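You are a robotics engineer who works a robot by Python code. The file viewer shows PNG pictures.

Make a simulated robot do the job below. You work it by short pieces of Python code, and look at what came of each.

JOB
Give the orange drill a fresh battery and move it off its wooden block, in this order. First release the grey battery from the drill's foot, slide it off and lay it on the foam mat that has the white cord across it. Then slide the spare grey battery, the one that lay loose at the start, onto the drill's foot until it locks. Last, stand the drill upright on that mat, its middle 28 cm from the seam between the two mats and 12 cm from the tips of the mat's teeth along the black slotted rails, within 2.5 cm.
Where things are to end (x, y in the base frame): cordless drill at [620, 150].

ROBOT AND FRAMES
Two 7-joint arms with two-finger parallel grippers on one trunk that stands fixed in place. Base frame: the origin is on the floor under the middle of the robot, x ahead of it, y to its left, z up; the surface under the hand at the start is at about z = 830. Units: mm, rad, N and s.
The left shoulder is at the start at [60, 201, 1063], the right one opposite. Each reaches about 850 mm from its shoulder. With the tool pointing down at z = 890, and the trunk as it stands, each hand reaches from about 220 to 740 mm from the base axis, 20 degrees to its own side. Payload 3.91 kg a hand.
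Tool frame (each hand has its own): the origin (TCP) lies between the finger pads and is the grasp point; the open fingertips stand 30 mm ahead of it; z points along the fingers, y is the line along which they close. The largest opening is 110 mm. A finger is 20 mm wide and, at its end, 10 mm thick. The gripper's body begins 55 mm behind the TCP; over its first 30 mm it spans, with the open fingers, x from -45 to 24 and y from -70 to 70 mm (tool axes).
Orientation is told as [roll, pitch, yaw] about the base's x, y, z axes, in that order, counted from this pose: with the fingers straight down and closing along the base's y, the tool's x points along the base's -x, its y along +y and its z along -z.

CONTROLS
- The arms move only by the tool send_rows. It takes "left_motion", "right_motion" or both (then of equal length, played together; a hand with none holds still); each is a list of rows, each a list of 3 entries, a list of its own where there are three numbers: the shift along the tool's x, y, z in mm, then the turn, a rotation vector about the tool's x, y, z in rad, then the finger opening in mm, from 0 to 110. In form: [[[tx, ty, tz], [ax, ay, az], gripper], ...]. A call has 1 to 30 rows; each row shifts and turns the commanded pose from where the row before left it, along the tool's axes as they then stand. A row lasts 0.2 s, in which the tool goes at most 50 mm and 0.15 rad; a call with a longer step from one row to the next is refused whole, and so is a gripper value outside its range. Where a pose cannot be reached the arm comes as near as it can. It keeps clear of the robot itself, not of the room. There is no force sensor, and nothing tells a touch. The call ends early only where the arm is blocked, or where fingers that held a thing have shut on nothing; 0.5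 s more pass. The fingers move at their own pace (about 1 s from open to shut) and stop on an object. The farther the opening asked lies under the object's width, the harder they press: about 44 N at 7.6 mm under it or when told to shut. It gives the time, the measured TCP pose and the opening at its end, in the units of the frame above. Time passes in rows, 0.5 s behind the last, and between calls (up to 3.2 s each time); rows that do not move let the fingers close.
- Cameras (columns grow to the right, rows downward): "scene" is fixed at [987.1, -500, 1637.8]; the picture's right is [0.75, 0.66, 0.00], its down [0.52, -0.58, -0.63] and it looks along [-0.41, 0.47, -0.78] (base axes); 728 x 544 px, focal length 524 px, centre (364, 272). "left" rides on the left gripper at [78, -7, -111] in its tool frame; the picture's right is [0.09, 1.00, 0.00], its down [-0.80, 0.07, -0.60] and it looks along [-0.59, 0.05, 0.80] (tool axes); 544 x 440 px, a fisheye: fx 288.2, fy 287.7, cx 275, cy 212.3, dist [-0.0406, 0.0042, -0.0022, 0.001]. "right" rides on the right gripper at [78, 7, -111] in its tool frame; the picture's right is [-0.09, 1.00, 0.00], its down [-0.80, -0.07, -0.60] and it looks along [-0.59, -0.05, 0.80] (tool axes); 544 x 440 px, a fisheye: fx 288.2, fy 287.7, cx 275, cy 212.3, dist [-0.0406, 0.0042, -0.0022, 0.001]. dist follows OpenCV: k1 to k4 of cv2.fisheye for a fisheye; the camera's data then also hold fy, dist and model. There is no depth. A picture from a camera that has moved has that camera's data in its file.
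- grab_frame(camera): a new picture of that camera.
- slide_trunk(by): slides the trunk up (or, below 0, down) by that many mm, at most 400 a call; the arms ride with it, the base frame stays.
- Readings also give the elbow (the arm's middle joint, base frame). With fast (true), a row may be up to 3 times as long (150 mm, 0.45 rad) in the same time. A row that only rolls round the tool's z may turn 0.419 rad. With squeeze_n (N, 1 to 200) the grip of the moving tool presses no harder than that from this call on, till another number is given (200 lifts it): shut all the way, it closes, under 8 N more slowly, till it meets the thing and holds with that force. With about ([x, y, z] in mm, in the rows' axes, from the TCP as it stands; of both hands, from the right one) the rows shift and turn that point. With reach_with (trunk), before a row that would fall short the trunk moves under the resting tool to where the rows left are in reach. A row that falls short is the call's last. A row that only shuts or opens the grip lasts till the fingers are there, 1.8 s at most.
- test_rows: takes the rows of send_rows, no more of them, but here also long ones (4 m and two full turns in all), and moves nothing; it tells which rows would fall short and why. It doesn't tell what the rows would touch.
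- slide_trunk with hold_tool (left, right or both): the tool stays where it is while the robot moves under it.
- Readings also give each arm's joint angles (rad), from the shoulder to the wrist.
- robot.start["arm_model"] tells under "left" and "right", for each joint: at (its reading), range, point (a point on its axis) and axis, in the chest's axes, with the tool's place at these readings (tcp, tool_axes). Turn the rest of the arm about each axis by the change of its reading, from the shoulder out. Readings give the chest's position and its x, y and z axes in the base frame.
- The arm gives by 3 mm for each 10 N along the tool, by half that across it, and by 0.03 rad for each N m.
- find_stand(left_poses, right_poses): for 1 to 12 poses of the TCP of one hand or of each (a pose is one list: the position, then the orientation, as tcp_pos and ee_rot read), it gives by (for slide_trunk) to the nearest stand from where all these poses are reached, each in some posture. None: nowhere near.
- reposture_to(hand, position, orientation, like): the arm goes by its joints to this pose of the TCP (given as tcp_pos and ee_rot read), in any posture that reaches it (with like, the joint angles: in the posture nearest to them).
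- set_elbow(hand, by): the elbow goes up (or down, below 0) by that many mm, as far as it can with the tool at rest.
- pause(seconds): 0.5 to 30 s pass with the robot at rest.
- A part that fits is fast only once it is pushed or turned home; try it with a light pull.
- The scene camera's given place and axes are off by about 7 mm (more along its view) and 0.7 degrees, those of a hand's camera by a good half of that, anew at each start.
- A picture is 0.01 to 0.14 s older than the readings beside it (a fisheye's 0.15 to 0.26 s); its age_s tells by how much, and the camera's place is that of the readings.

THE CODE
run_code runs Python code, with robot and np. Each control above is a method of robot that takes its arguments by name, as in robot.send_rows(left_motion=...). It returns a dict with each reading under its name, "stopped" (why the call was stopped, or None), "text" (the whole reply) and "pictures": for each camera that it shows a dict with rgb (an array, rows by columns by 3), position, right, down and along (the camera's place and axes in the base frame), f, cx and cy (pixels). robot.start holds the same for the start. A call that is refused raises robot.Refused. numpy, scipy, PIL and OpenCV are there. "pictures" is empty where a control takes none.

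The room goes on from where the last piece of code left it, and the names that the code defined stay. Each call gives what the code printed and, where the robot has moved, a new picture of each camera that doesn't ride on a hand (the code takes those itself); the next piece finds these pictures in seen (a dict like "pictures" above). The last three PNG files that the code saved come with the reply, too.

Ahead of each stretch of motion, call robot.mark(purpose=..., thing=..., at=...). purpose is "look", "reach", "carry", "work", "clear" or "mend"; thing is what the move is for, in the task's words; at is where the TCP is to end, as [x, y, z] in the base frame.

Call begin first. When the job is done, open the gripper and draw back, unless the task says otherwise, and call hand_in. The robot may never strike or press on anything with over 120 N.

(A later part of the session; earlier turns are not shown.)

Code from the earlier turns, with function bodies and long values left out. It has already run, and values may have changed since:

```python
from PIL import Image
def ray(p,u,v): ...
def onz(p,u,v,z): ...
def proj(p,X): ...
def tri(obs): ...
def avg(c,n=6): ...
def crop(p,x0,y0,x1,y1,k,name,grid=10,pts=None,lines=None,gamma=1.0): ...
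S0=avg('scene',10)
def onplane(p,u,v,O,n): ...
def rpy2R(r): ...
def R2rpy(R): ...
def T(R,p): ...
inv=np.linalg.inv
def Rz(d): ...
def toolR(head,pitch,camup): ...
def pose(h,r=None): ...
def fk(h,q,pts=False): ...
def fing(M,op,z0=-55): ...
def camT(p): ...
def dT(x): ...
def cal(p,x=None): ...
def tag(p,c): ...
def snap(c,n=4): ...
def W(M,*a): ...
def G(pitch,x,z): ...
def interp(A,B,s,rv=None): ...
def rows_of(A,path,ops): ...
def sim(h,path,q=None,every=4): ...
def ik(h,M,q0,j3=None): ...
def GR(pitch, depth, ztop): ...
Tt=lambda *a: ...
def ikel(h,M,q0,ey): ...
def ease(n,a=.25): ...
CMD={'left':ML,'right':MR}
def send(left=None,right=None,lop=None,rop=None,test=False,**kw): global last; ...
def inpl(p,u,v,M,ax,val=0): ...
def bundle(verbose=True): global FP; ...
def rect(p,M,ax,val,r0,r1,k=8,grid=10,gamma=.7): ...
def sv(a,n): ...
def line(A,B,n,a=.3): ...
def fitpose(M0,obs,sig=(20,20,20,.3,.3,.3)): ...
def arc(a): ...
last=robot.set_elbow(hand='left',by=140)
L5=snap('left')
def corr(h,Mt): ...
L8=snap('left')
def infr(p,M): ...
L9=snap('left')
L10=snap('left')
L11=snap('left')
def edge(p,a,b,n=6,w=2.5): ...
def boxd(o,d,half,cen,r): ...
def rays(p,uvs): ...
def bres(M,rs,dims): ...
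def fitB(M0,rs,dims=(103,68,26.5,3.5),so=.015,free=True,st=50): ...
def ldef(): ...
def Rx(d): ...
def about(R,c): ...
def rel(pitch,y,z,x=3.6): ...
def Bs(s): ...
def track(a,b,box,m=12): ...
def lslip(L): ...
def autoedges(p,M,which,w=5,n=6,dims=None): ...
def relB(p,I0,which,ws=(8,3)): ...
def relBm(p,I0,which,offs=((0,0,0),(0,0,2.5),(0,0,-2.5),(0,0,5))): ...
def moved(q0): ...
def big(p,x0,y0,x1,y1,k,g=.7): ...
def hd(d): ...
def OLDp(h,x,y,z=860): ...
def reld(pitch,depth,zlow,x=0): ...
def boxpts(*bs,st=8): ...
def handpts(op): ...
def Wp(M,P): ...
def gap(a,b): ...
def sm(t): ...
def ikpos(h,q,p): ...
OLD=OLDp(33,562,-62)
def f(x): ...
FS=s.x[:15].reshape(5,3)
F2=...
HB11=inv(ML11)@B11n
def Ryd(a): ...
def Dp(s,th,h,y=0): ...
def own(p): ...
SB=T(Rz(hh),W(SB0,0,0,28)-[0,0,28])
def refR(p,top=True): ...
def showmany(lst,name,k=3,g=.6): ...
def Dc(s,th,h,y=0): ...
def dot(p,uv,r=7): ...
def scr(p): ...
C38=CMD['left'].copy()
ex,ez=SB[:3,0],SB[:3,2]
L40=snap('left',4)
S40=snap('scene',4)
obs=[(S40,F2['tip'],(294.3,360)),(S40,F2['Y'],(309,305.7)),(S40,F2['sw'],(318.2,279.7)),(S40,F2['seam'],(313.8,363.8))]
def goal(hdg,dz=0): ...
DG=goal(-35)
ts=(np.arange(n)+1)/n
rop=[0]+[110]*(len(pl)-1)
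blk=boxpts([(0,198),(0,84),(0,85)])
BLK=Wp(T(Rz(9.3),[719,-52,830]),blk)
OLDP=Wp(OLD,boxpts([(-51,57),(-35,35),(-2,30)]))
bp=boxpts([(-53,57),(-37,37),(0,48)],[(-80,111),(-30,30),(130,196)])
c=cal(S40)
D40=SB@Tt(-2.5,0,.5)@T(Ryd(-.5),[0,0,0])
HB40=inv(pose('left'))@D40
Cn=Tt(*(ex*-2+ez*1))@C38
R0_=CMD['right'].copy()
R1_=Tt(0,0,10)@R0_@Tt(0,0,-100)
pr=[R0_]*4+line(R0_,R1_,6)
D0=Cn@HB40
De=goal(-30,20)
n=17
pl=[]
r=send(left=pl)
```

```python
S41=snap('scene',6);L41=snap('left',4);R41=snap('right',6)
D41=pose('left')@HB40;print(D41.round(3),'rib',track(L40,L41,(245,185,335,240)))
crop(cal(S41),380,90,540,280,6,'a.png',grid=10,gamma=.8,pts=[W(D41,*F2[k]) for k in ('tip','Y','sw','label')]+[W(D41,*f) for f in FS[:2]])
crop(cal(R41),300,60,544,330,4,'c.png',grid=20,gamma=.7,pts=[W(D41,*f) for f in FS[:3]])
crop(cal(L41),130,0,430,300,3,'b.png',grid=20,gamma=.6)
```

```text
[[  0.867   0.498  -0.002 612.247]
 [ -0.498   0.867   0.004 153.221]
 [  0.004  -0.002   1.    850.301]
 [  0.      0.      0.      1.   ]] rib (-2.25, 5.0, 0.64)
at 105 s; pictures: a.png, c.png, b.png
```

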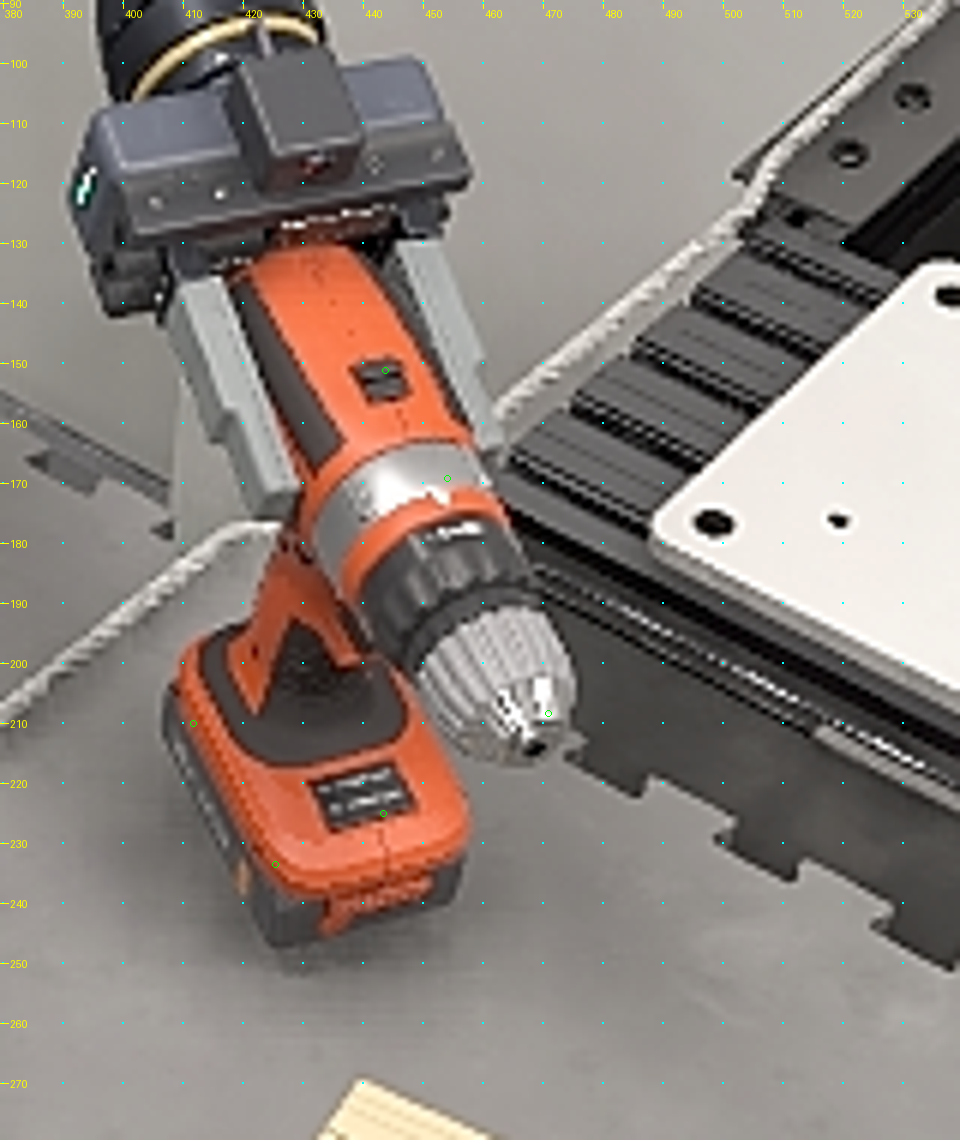

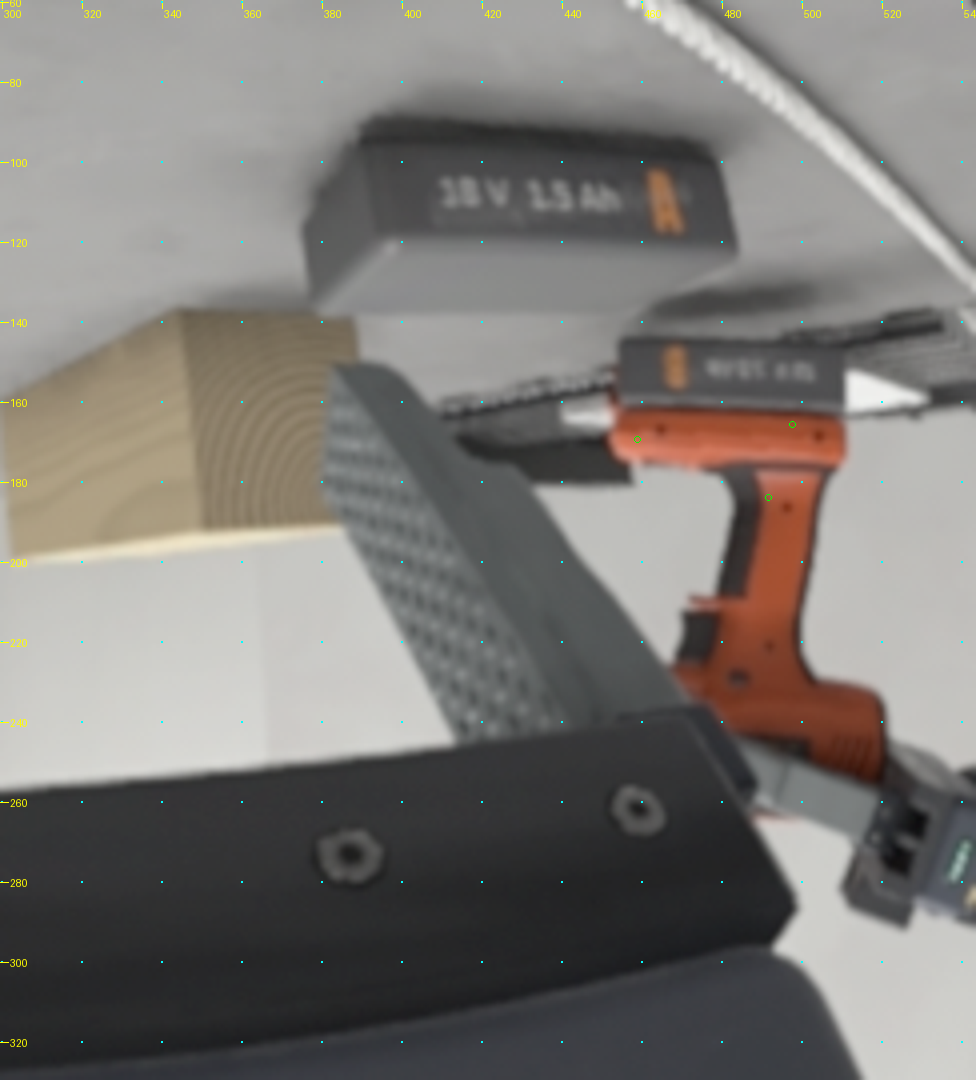

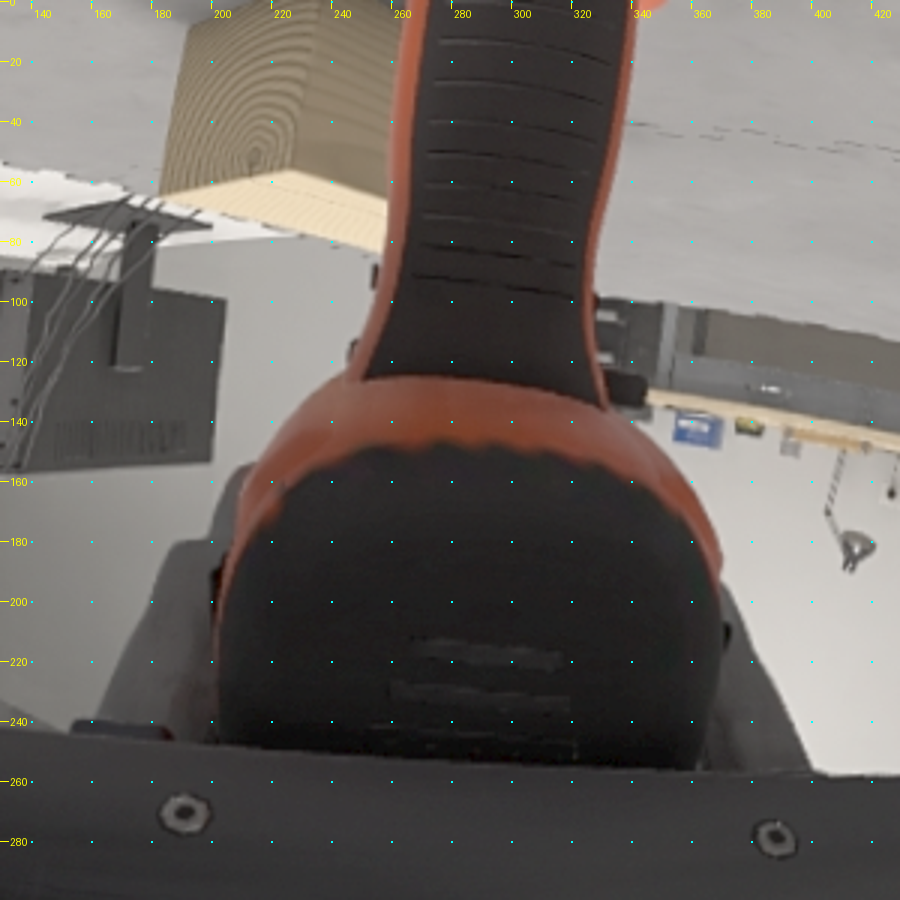

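```python
obs=[(S41,F2['tip'],(468.6,214)),(S41,F2['Y'],(452.8,171.8)),(S41,F2['sw'],(443,152.8)),(S41,F2['label'],(440.3,222.6)),(R41,FS[1],(464.7,166.8)),(R41,FS[0],(504,168.6)),(R41,FS[2],(496,186.2))]
D41=fitpose(pose('left')@HB40,obs,sig=(20,5,5,.03,.2,.03));print(D41.round(3),[W(D41,x,y,0).round(1) for x in (51,-51) for y in (34,-34)])
HB41=inv(CMD['left'])@D41;print(inv(HB41).round(3))
He=goal(-30,-1.2)@inv(HB41);print((inv(CMD['left'])@He).round(3))
pl=[]
for t in (np.arange(8)+1)/8:
    M=interp(D41,goal(-30,-1.2),sm(t/.7));M[2,3]=D41[2,3]+(829.5-D41[2,3])*sm(t);pl.append(M@inv(HB41))
sim('left',pl);send(left=pl,test=True)
```

```text
fit [-14.4  -1.4   2.1] [0.79 5.74 0.01] [-0.1 -0.3  0.1  0.8  0.1 -0.1 -0.  -0.1  0.1  0.6 -0.1 -0.3  0.2 -0.2]
[[  0.863   0.499   0.078 599.093]
 [ -0.496   0.867  -0.058 159.18 ]
 [ -0.096   0.012   0.995 852.366]
 [  0.      0.      0.      1.   ]] [array([660.1, 163.4, 847.9]), array([626.2, 104.4, 847.1]), array([572. , 213.9, 857.7]), array([538.1, 155. , 856.9])]
[[ -0.265   0.013   0.964 -25.303]
 [ -0.037   0.999  -0.024   3.401]
 [ -0.964  -0.042  -0.264 169.345]
 [  0.      0.      0.      1.   ]]
[[ 0.995  0.008 -0.096 23.759]
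 [-0.009  1.    -0.008  5.245]
 [ 0.096  0.009  0.995  6.142]
 [ 0.     0.     0.     1.   ]]
3 [ 0.97  0.96  1.13  1.94  0.11 -0.24 -1.34] 0.0 [[218.0, 483.0, 1168.0], [424.0, 271.0, 1069.0]]
7 [ 1.    1.02  1.15  1.94  0.06 -0.26 -1.36] 0.0 [[219.0, 490.0, 1146.0], [423.0, 273.0, 1053.0]]
every row is in reach
at 105 s; pictures: scene
```

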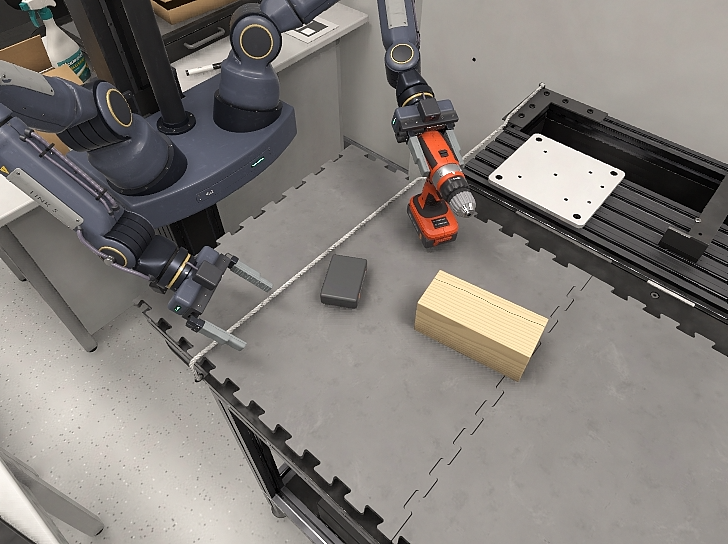

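```python
pl=[];Dg=goal(-30,-1.5)@about(Ryd(-.8),[-10,0,163])
for t in (np.arange(7)+1)/7:
    M=interp(D41,Dg,sm(t/.8));M[2,3]=D41[2,3]+(Dg[2,3]-D41[2,3])*sm(t);pl.append(M@inv(HB41))
robot.mark(purpose='carry',thing='drill',at=pl[-1][:3,3].round().tolist())
r=send(left=pl)
S42=snap('scene',6);L42=snap('left',4);R42=snap('right',6);Dn=goal(-30)
crop(cal(S42),380,90,540,280,6,'a.png',grid=10,gamma=.8,pts=[W(Dn,*F2[k]) for k in ('tip','Y','sw','label')]+[W(Dn,*f) for f in FS[:2]])
crop(cal(R42),420,100,544,290,6,'c.png',grid=10,gamma=.7,pts=[W(Dn,*f) for f in FS[:3]])
crop(cal(L42),130,0,430,300,3,'b.png',grid=20,gamma=.6)
```

```text
time: 106.2
left_tcp_pos: [591.7, 169.3, 1003.4]
left_ee_rot: [-0.154, -1.328, -0.388]
left_opening: 56.5
left_joint angles: [1.009, 1.044, 1.168, 1.944, 0.028, -0.269, -1.354]
left_elbow: [216.6, 493.2, 1136.8]
right_tcp_pos: [511.4, -256.3, 927.3]
right_ee_rot: [0.005, -0.945, 0.459]
right_opening: 110.1
right_joint angles: [0.735, 0.538, 0.407, 2.082, -1.094, -0.291, 0.098]
right_elbow: [187.4, -411.4, 1294.3]
left joints allow a turn about the tool's z of: [3.316, -6.109]
trunk travel left (down, up): [-507.0, 83.0]
chest position: [1.2, 0.4, 1063.4]
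chest axes: [[1.0, 0.0003, -0.0011], [-0.0003, 1.0, -0.0004], [0.0011, 0.0004, 1.0]]
left err(tool) [-4.9 -1.  -1. ] [-0.06 -0.79  0.27]
right err(tool) [-0.3  0.9 -1.9] [ 0.21 -0.13  0.09]
at 106 s; pictures: scene, a.png, c.png, b.png
```

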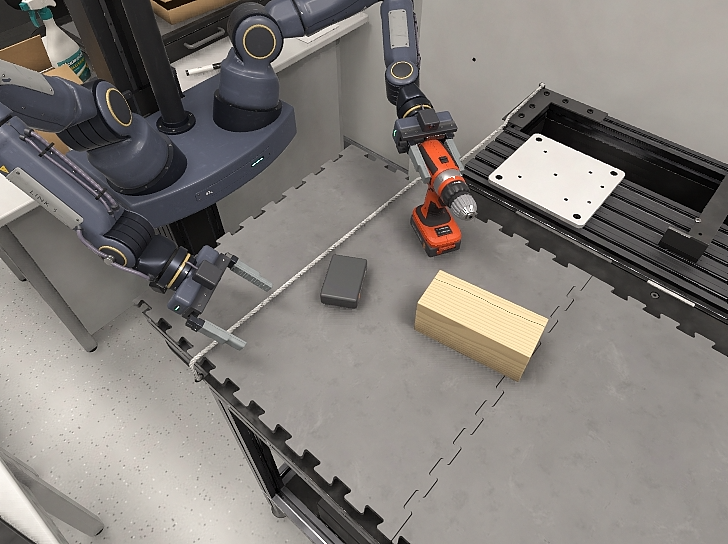

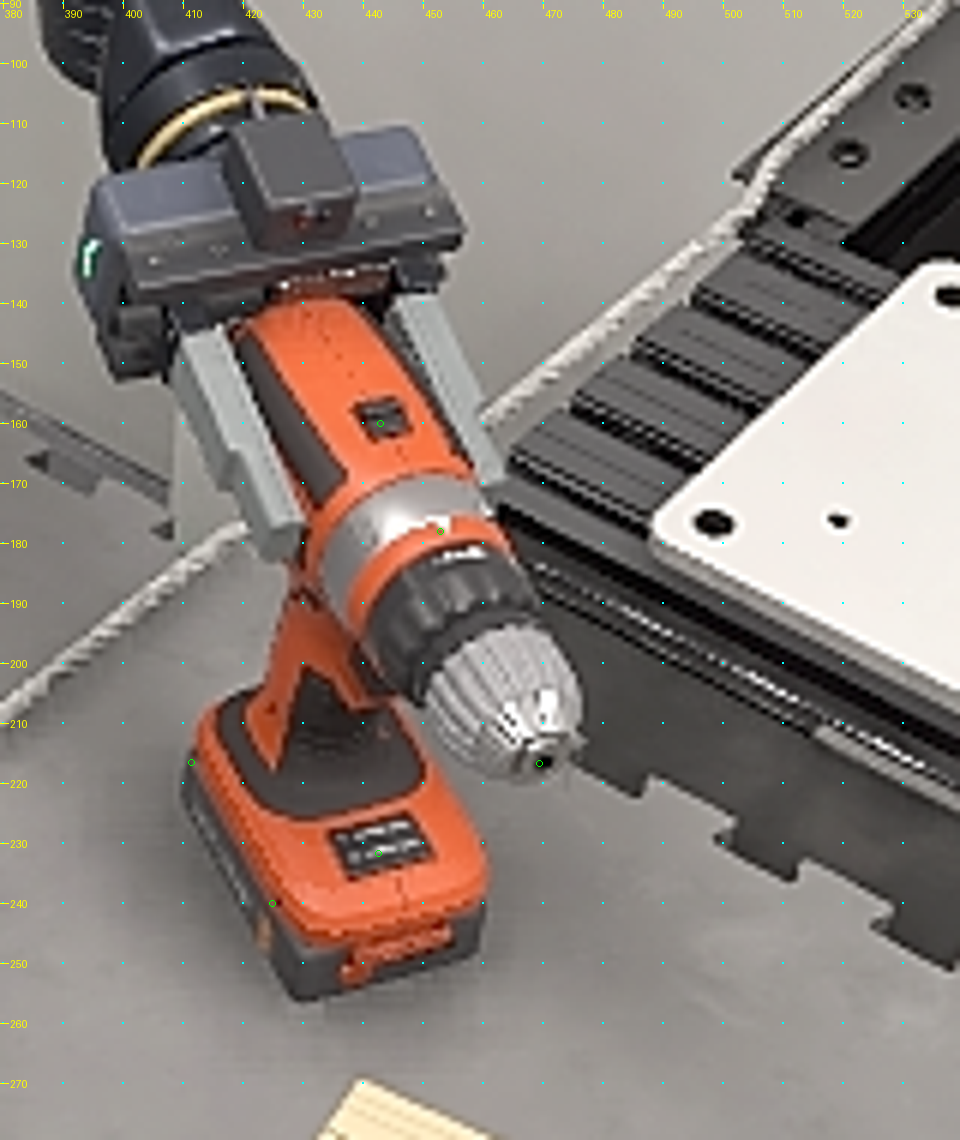

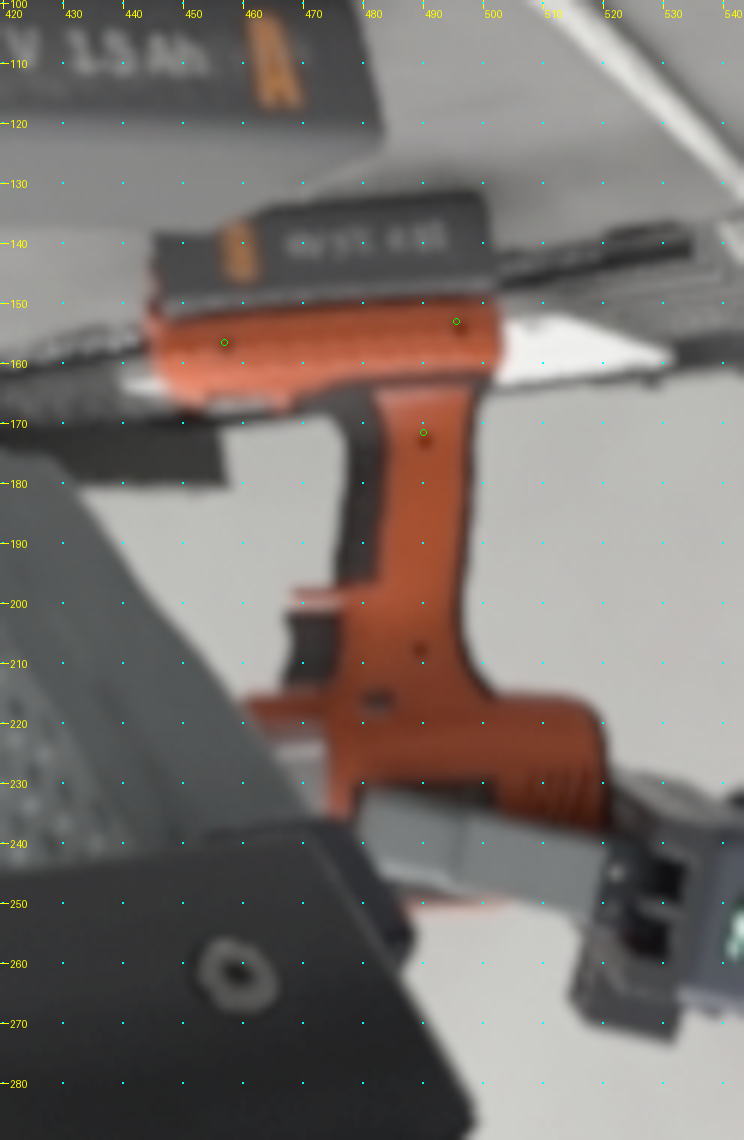

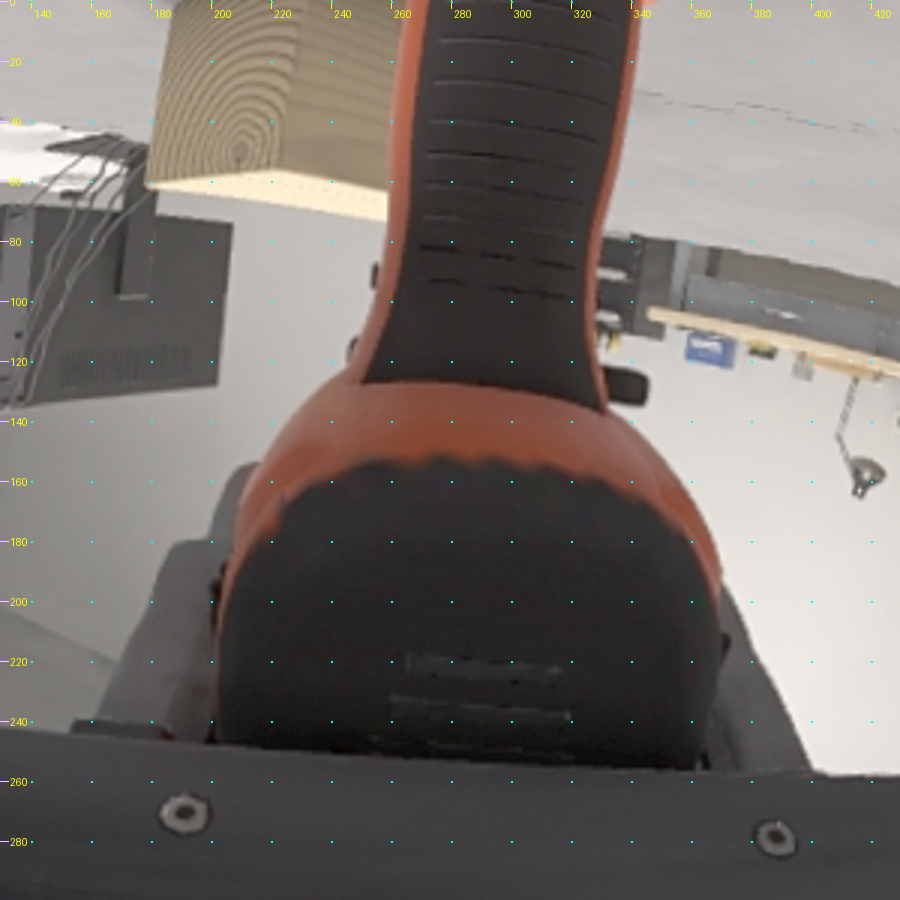

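```python
A=Tt(0,0,4)@CMD['left'];Bk=Tt(0,0,40)@A@Tt(0,0,-140)
pl=[A]*6+line(A,Bk,7);lop=[0,70,90,110,110,110]+[110]*7
sim('left',pl);send(left=pl,lop=lop,test=True)
robot.mark(purpose='clear',thing='drill',at=Bk[:3,3].round().tolist())
r=send(left=[A,A],lop=[0,110])
assert r['left_opening']>108
r=send(left=line(A,Bk,8),lop=110)
```

```text
3 [ 1.    1.03  1.15  1.93  0.04 -0.26 -1.35] 0.0 [[217.0, 490.0, 1143.0], [423.0, 274.0, 1054.0]]
7 [ 1.09  0.97  1.21  2.    0.05 -0.23 -1.33] 0.0 [[190.0, 499.0, 1158.0], [400.0, 287.0, 1068.0]]
11 [ 1.56  0.78  1.55  2.2   0.09 -0.04 -1.26] 0.0 [[62.0, 508.0, 1207.0], [312.0, 341.0, 1125.0]]
12 [ 1.6   0.78  1.58  2.21  0.1  -0.02 -1.26] 0.0 [[53.0, 507.0, 1209.0], [307.0, 344.0, 1129.0]]
every row is in reach
time: 107.5
left_tcp_pos: [591.5, 168.5, 1003.2]
left_ee_rot: [-0.157, -1.322, -0.386]
left_opening: 109.5
left_joint angles: [1.002, 1.035, 1.162, 1.943, 0.033, -0.267, -1.349]
left_elbow: [217.2, 491.1, 1138.4]
right_tcp_pos: [511.8, -256.4, 926.9]
right_ee_rot: [0.005, -0.945, 0.459]
right_opening: 110.1
right_joint angles: [0.735, 0.538, 0.407, 2.082, -1.094, -0.291, 0.099]
right_elbow: [187.4, -411.4, 1294.3]
left joints allow a turn about the tool's z of: [3.316, -6.109]
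trunk travel left (down, up): [-507.0, 83.0]
chest position: [1.6, 0.2, 1063.1]
chest axes: [[1.0, 0.0, -0.0015], [0.0, 1.0, -0.0002], [0.0015, 0.0002, 1.0]]
left err(tool) [-0.9 -1.7  0.3] [-0.   -0.45  0.19]
right err(tool) [-0.1  0.7 -1.4] [ 0.21 -0.13  0.09]
time: 109.5
left_tcp_pos: [476.2, 239.3, 1077.8]
left_ee_rot: [-0.163, -1.319, -0.38]
left_opening: 109.5
left_joint angles: [1.602, 0.782, 1.588, 2.22, 0.061, -0.033, -1.223]
left_elbow: [55.7, 507.7, 1206.1]
right_tcp_pos: [512.9, -257.7, 927.2]
right_ee_rot: [0.007, -0.944, 0.459]
right_opening: 110.1
right_joint angles: [0.735, 0.538, 0.408, 2.08, -1.094, -0.29, 0.099]
right_elbow: [187.9, -411.0, 1295.3]
left joints allow a turn about the tool's z of: [3.491, -5.934]
trunk travel left (down, up): [-507.0, 83.0]
chest position: [1.4, 0.2, 1063.1]
chest axes: [[1.0, -0.0001, -0.0013], [0.0001, 1.0, -0.0002], [0.0013, 0.0002, 1.0]]
left err(tool) [-0.5 -1.3  0.6] [ 0.01 -0.3   0.08]
right err(tool) [-0.6 -1.  -1.3] [ 0.09 -0.08  0.09]
at 110 s; pictures: scene
```

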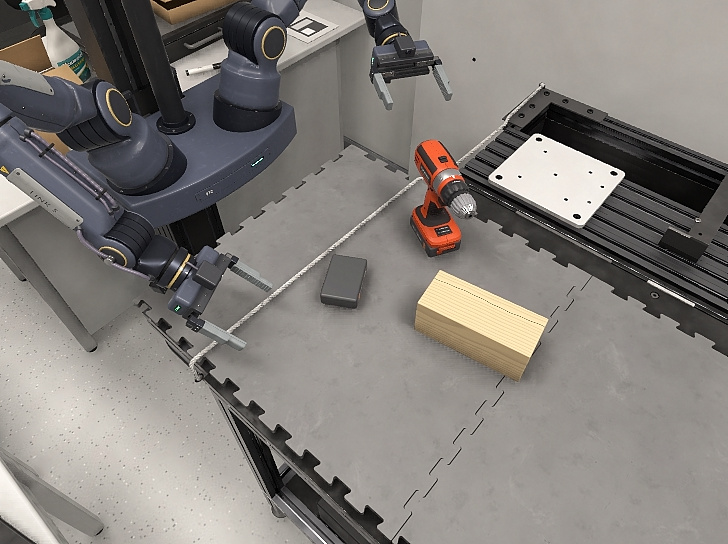

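```python
S43=snap('scene',8);L43=snap('left',6);R43=snap('right',6)
Image.fromarray(np.concatenate([S0['rgb'],S43['rgb']],1)).save('a.png')
crop(cal(S43),300,120,580,390,4,'b.png',grid=10,gamma=.8,pts=[W(Dn,*F2[k]) for k in ('tip','Y','sw','label')])
Image.fromarray(np.concatenate([big(L43,120,0,440,300,2,.7),big(R43,224,40,544,340,2,.7)],1)[::-1,::-1]).save('c.png')
```

```text
at 110 s; pictures: a.png, b.png, c.png
```

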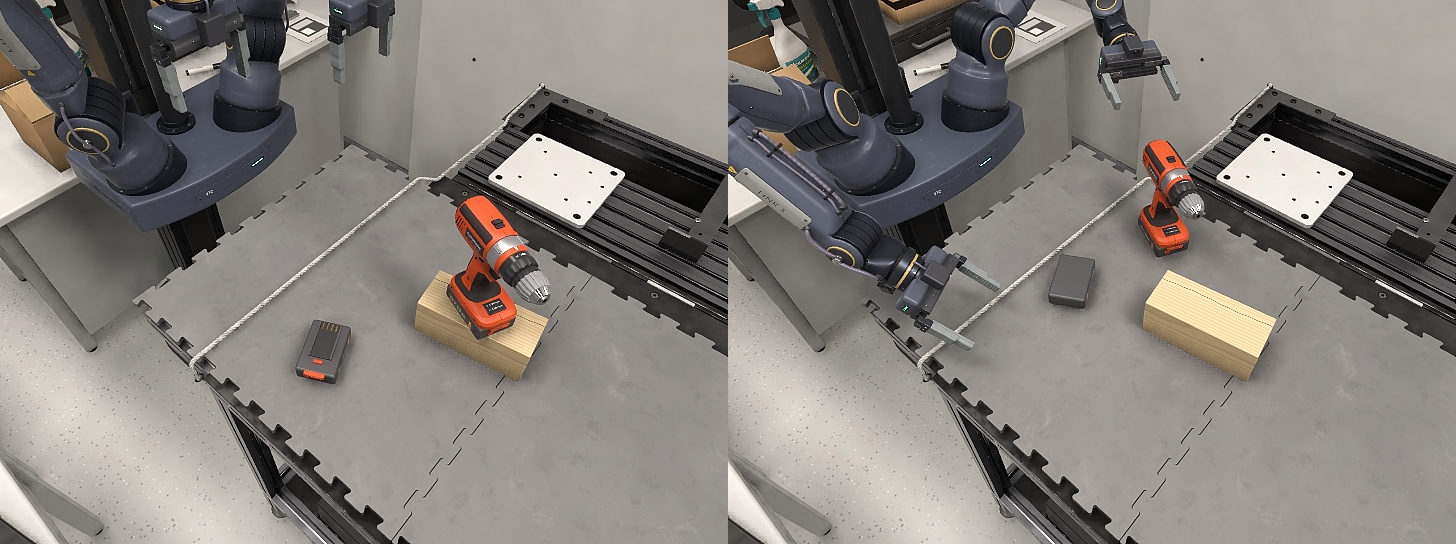

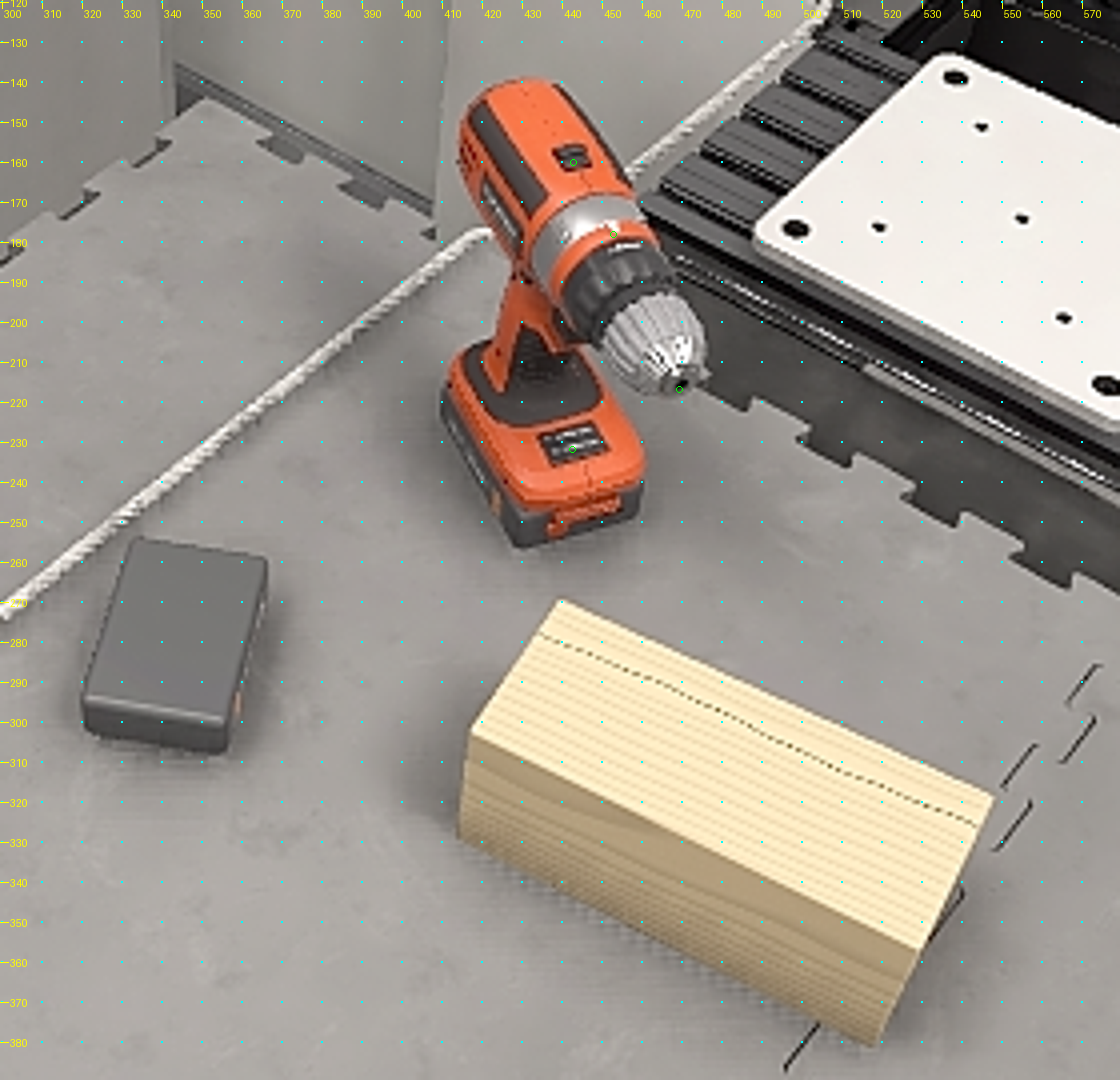

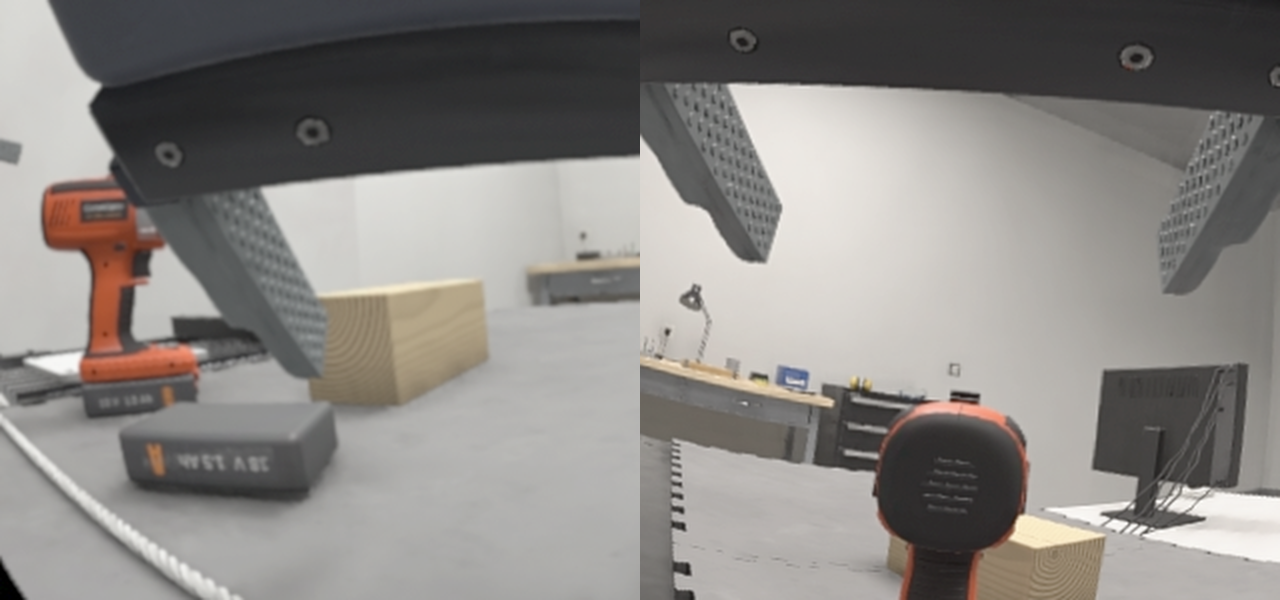

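```python
obs=[(S43,F2['tip'],(470,215.7)),(S43,F2['Y'],(452.8,177)),(S43,F2['sw'],(442.8,158.7)),(S43,F2['label'],(443,230.5))]+[(R43,f,dot(R43,proj(cal(R43),W(Dn,*f))[0],3)) for f in FS[:3]]
DF=fitpose(Dn,obs,sig=(20,20,20,.1,.1,.1));c=cal(S43)
seam=np.mean([onz(c,*uv,830.7)[0] for uv in ((554,311),(569,304.5),(570,291),(553,326))]);teeth=np.mean([onz(c,*uv,830.7)[1] for uv in ((495,222),(521,237),(548,251.5))])
print('tilt',np.degrees(np.arccos(DF[2,2])).round(1),'seam',seam.round(),'teeth',teeth.round())
for x in (0,9,15.5): m=W(DF,x,0,95);print(x,m.round(1),(seam-m[0]).round(),(teeth-m[1]).round())
print('block',track(S0,S43,(412,325,530,385),6))
```

```text
fit [-0.8  2.3 -0.6] [ 0.49 -0.55  0.78] [ 0.  -0.4  0.   0.1 -0.3  0.7  0.3  0.6  0.1  1.3  0.6  0.5 -0.  -1.3]
tilt 0.7 seam 900.0 teeth 275.0
0 [611.5 156.6 925.1] 289.0 119.0
9 [619.3 152.2 925.2] 281.0 123.0
15.5 [625.  149.  925.3] 275.0 126.0
block (0.0, 0.0, 0.57)
at 110 s; pictures: none, as the robot has not moved
```

Request:
hand_in()

```text
Handed in.
```

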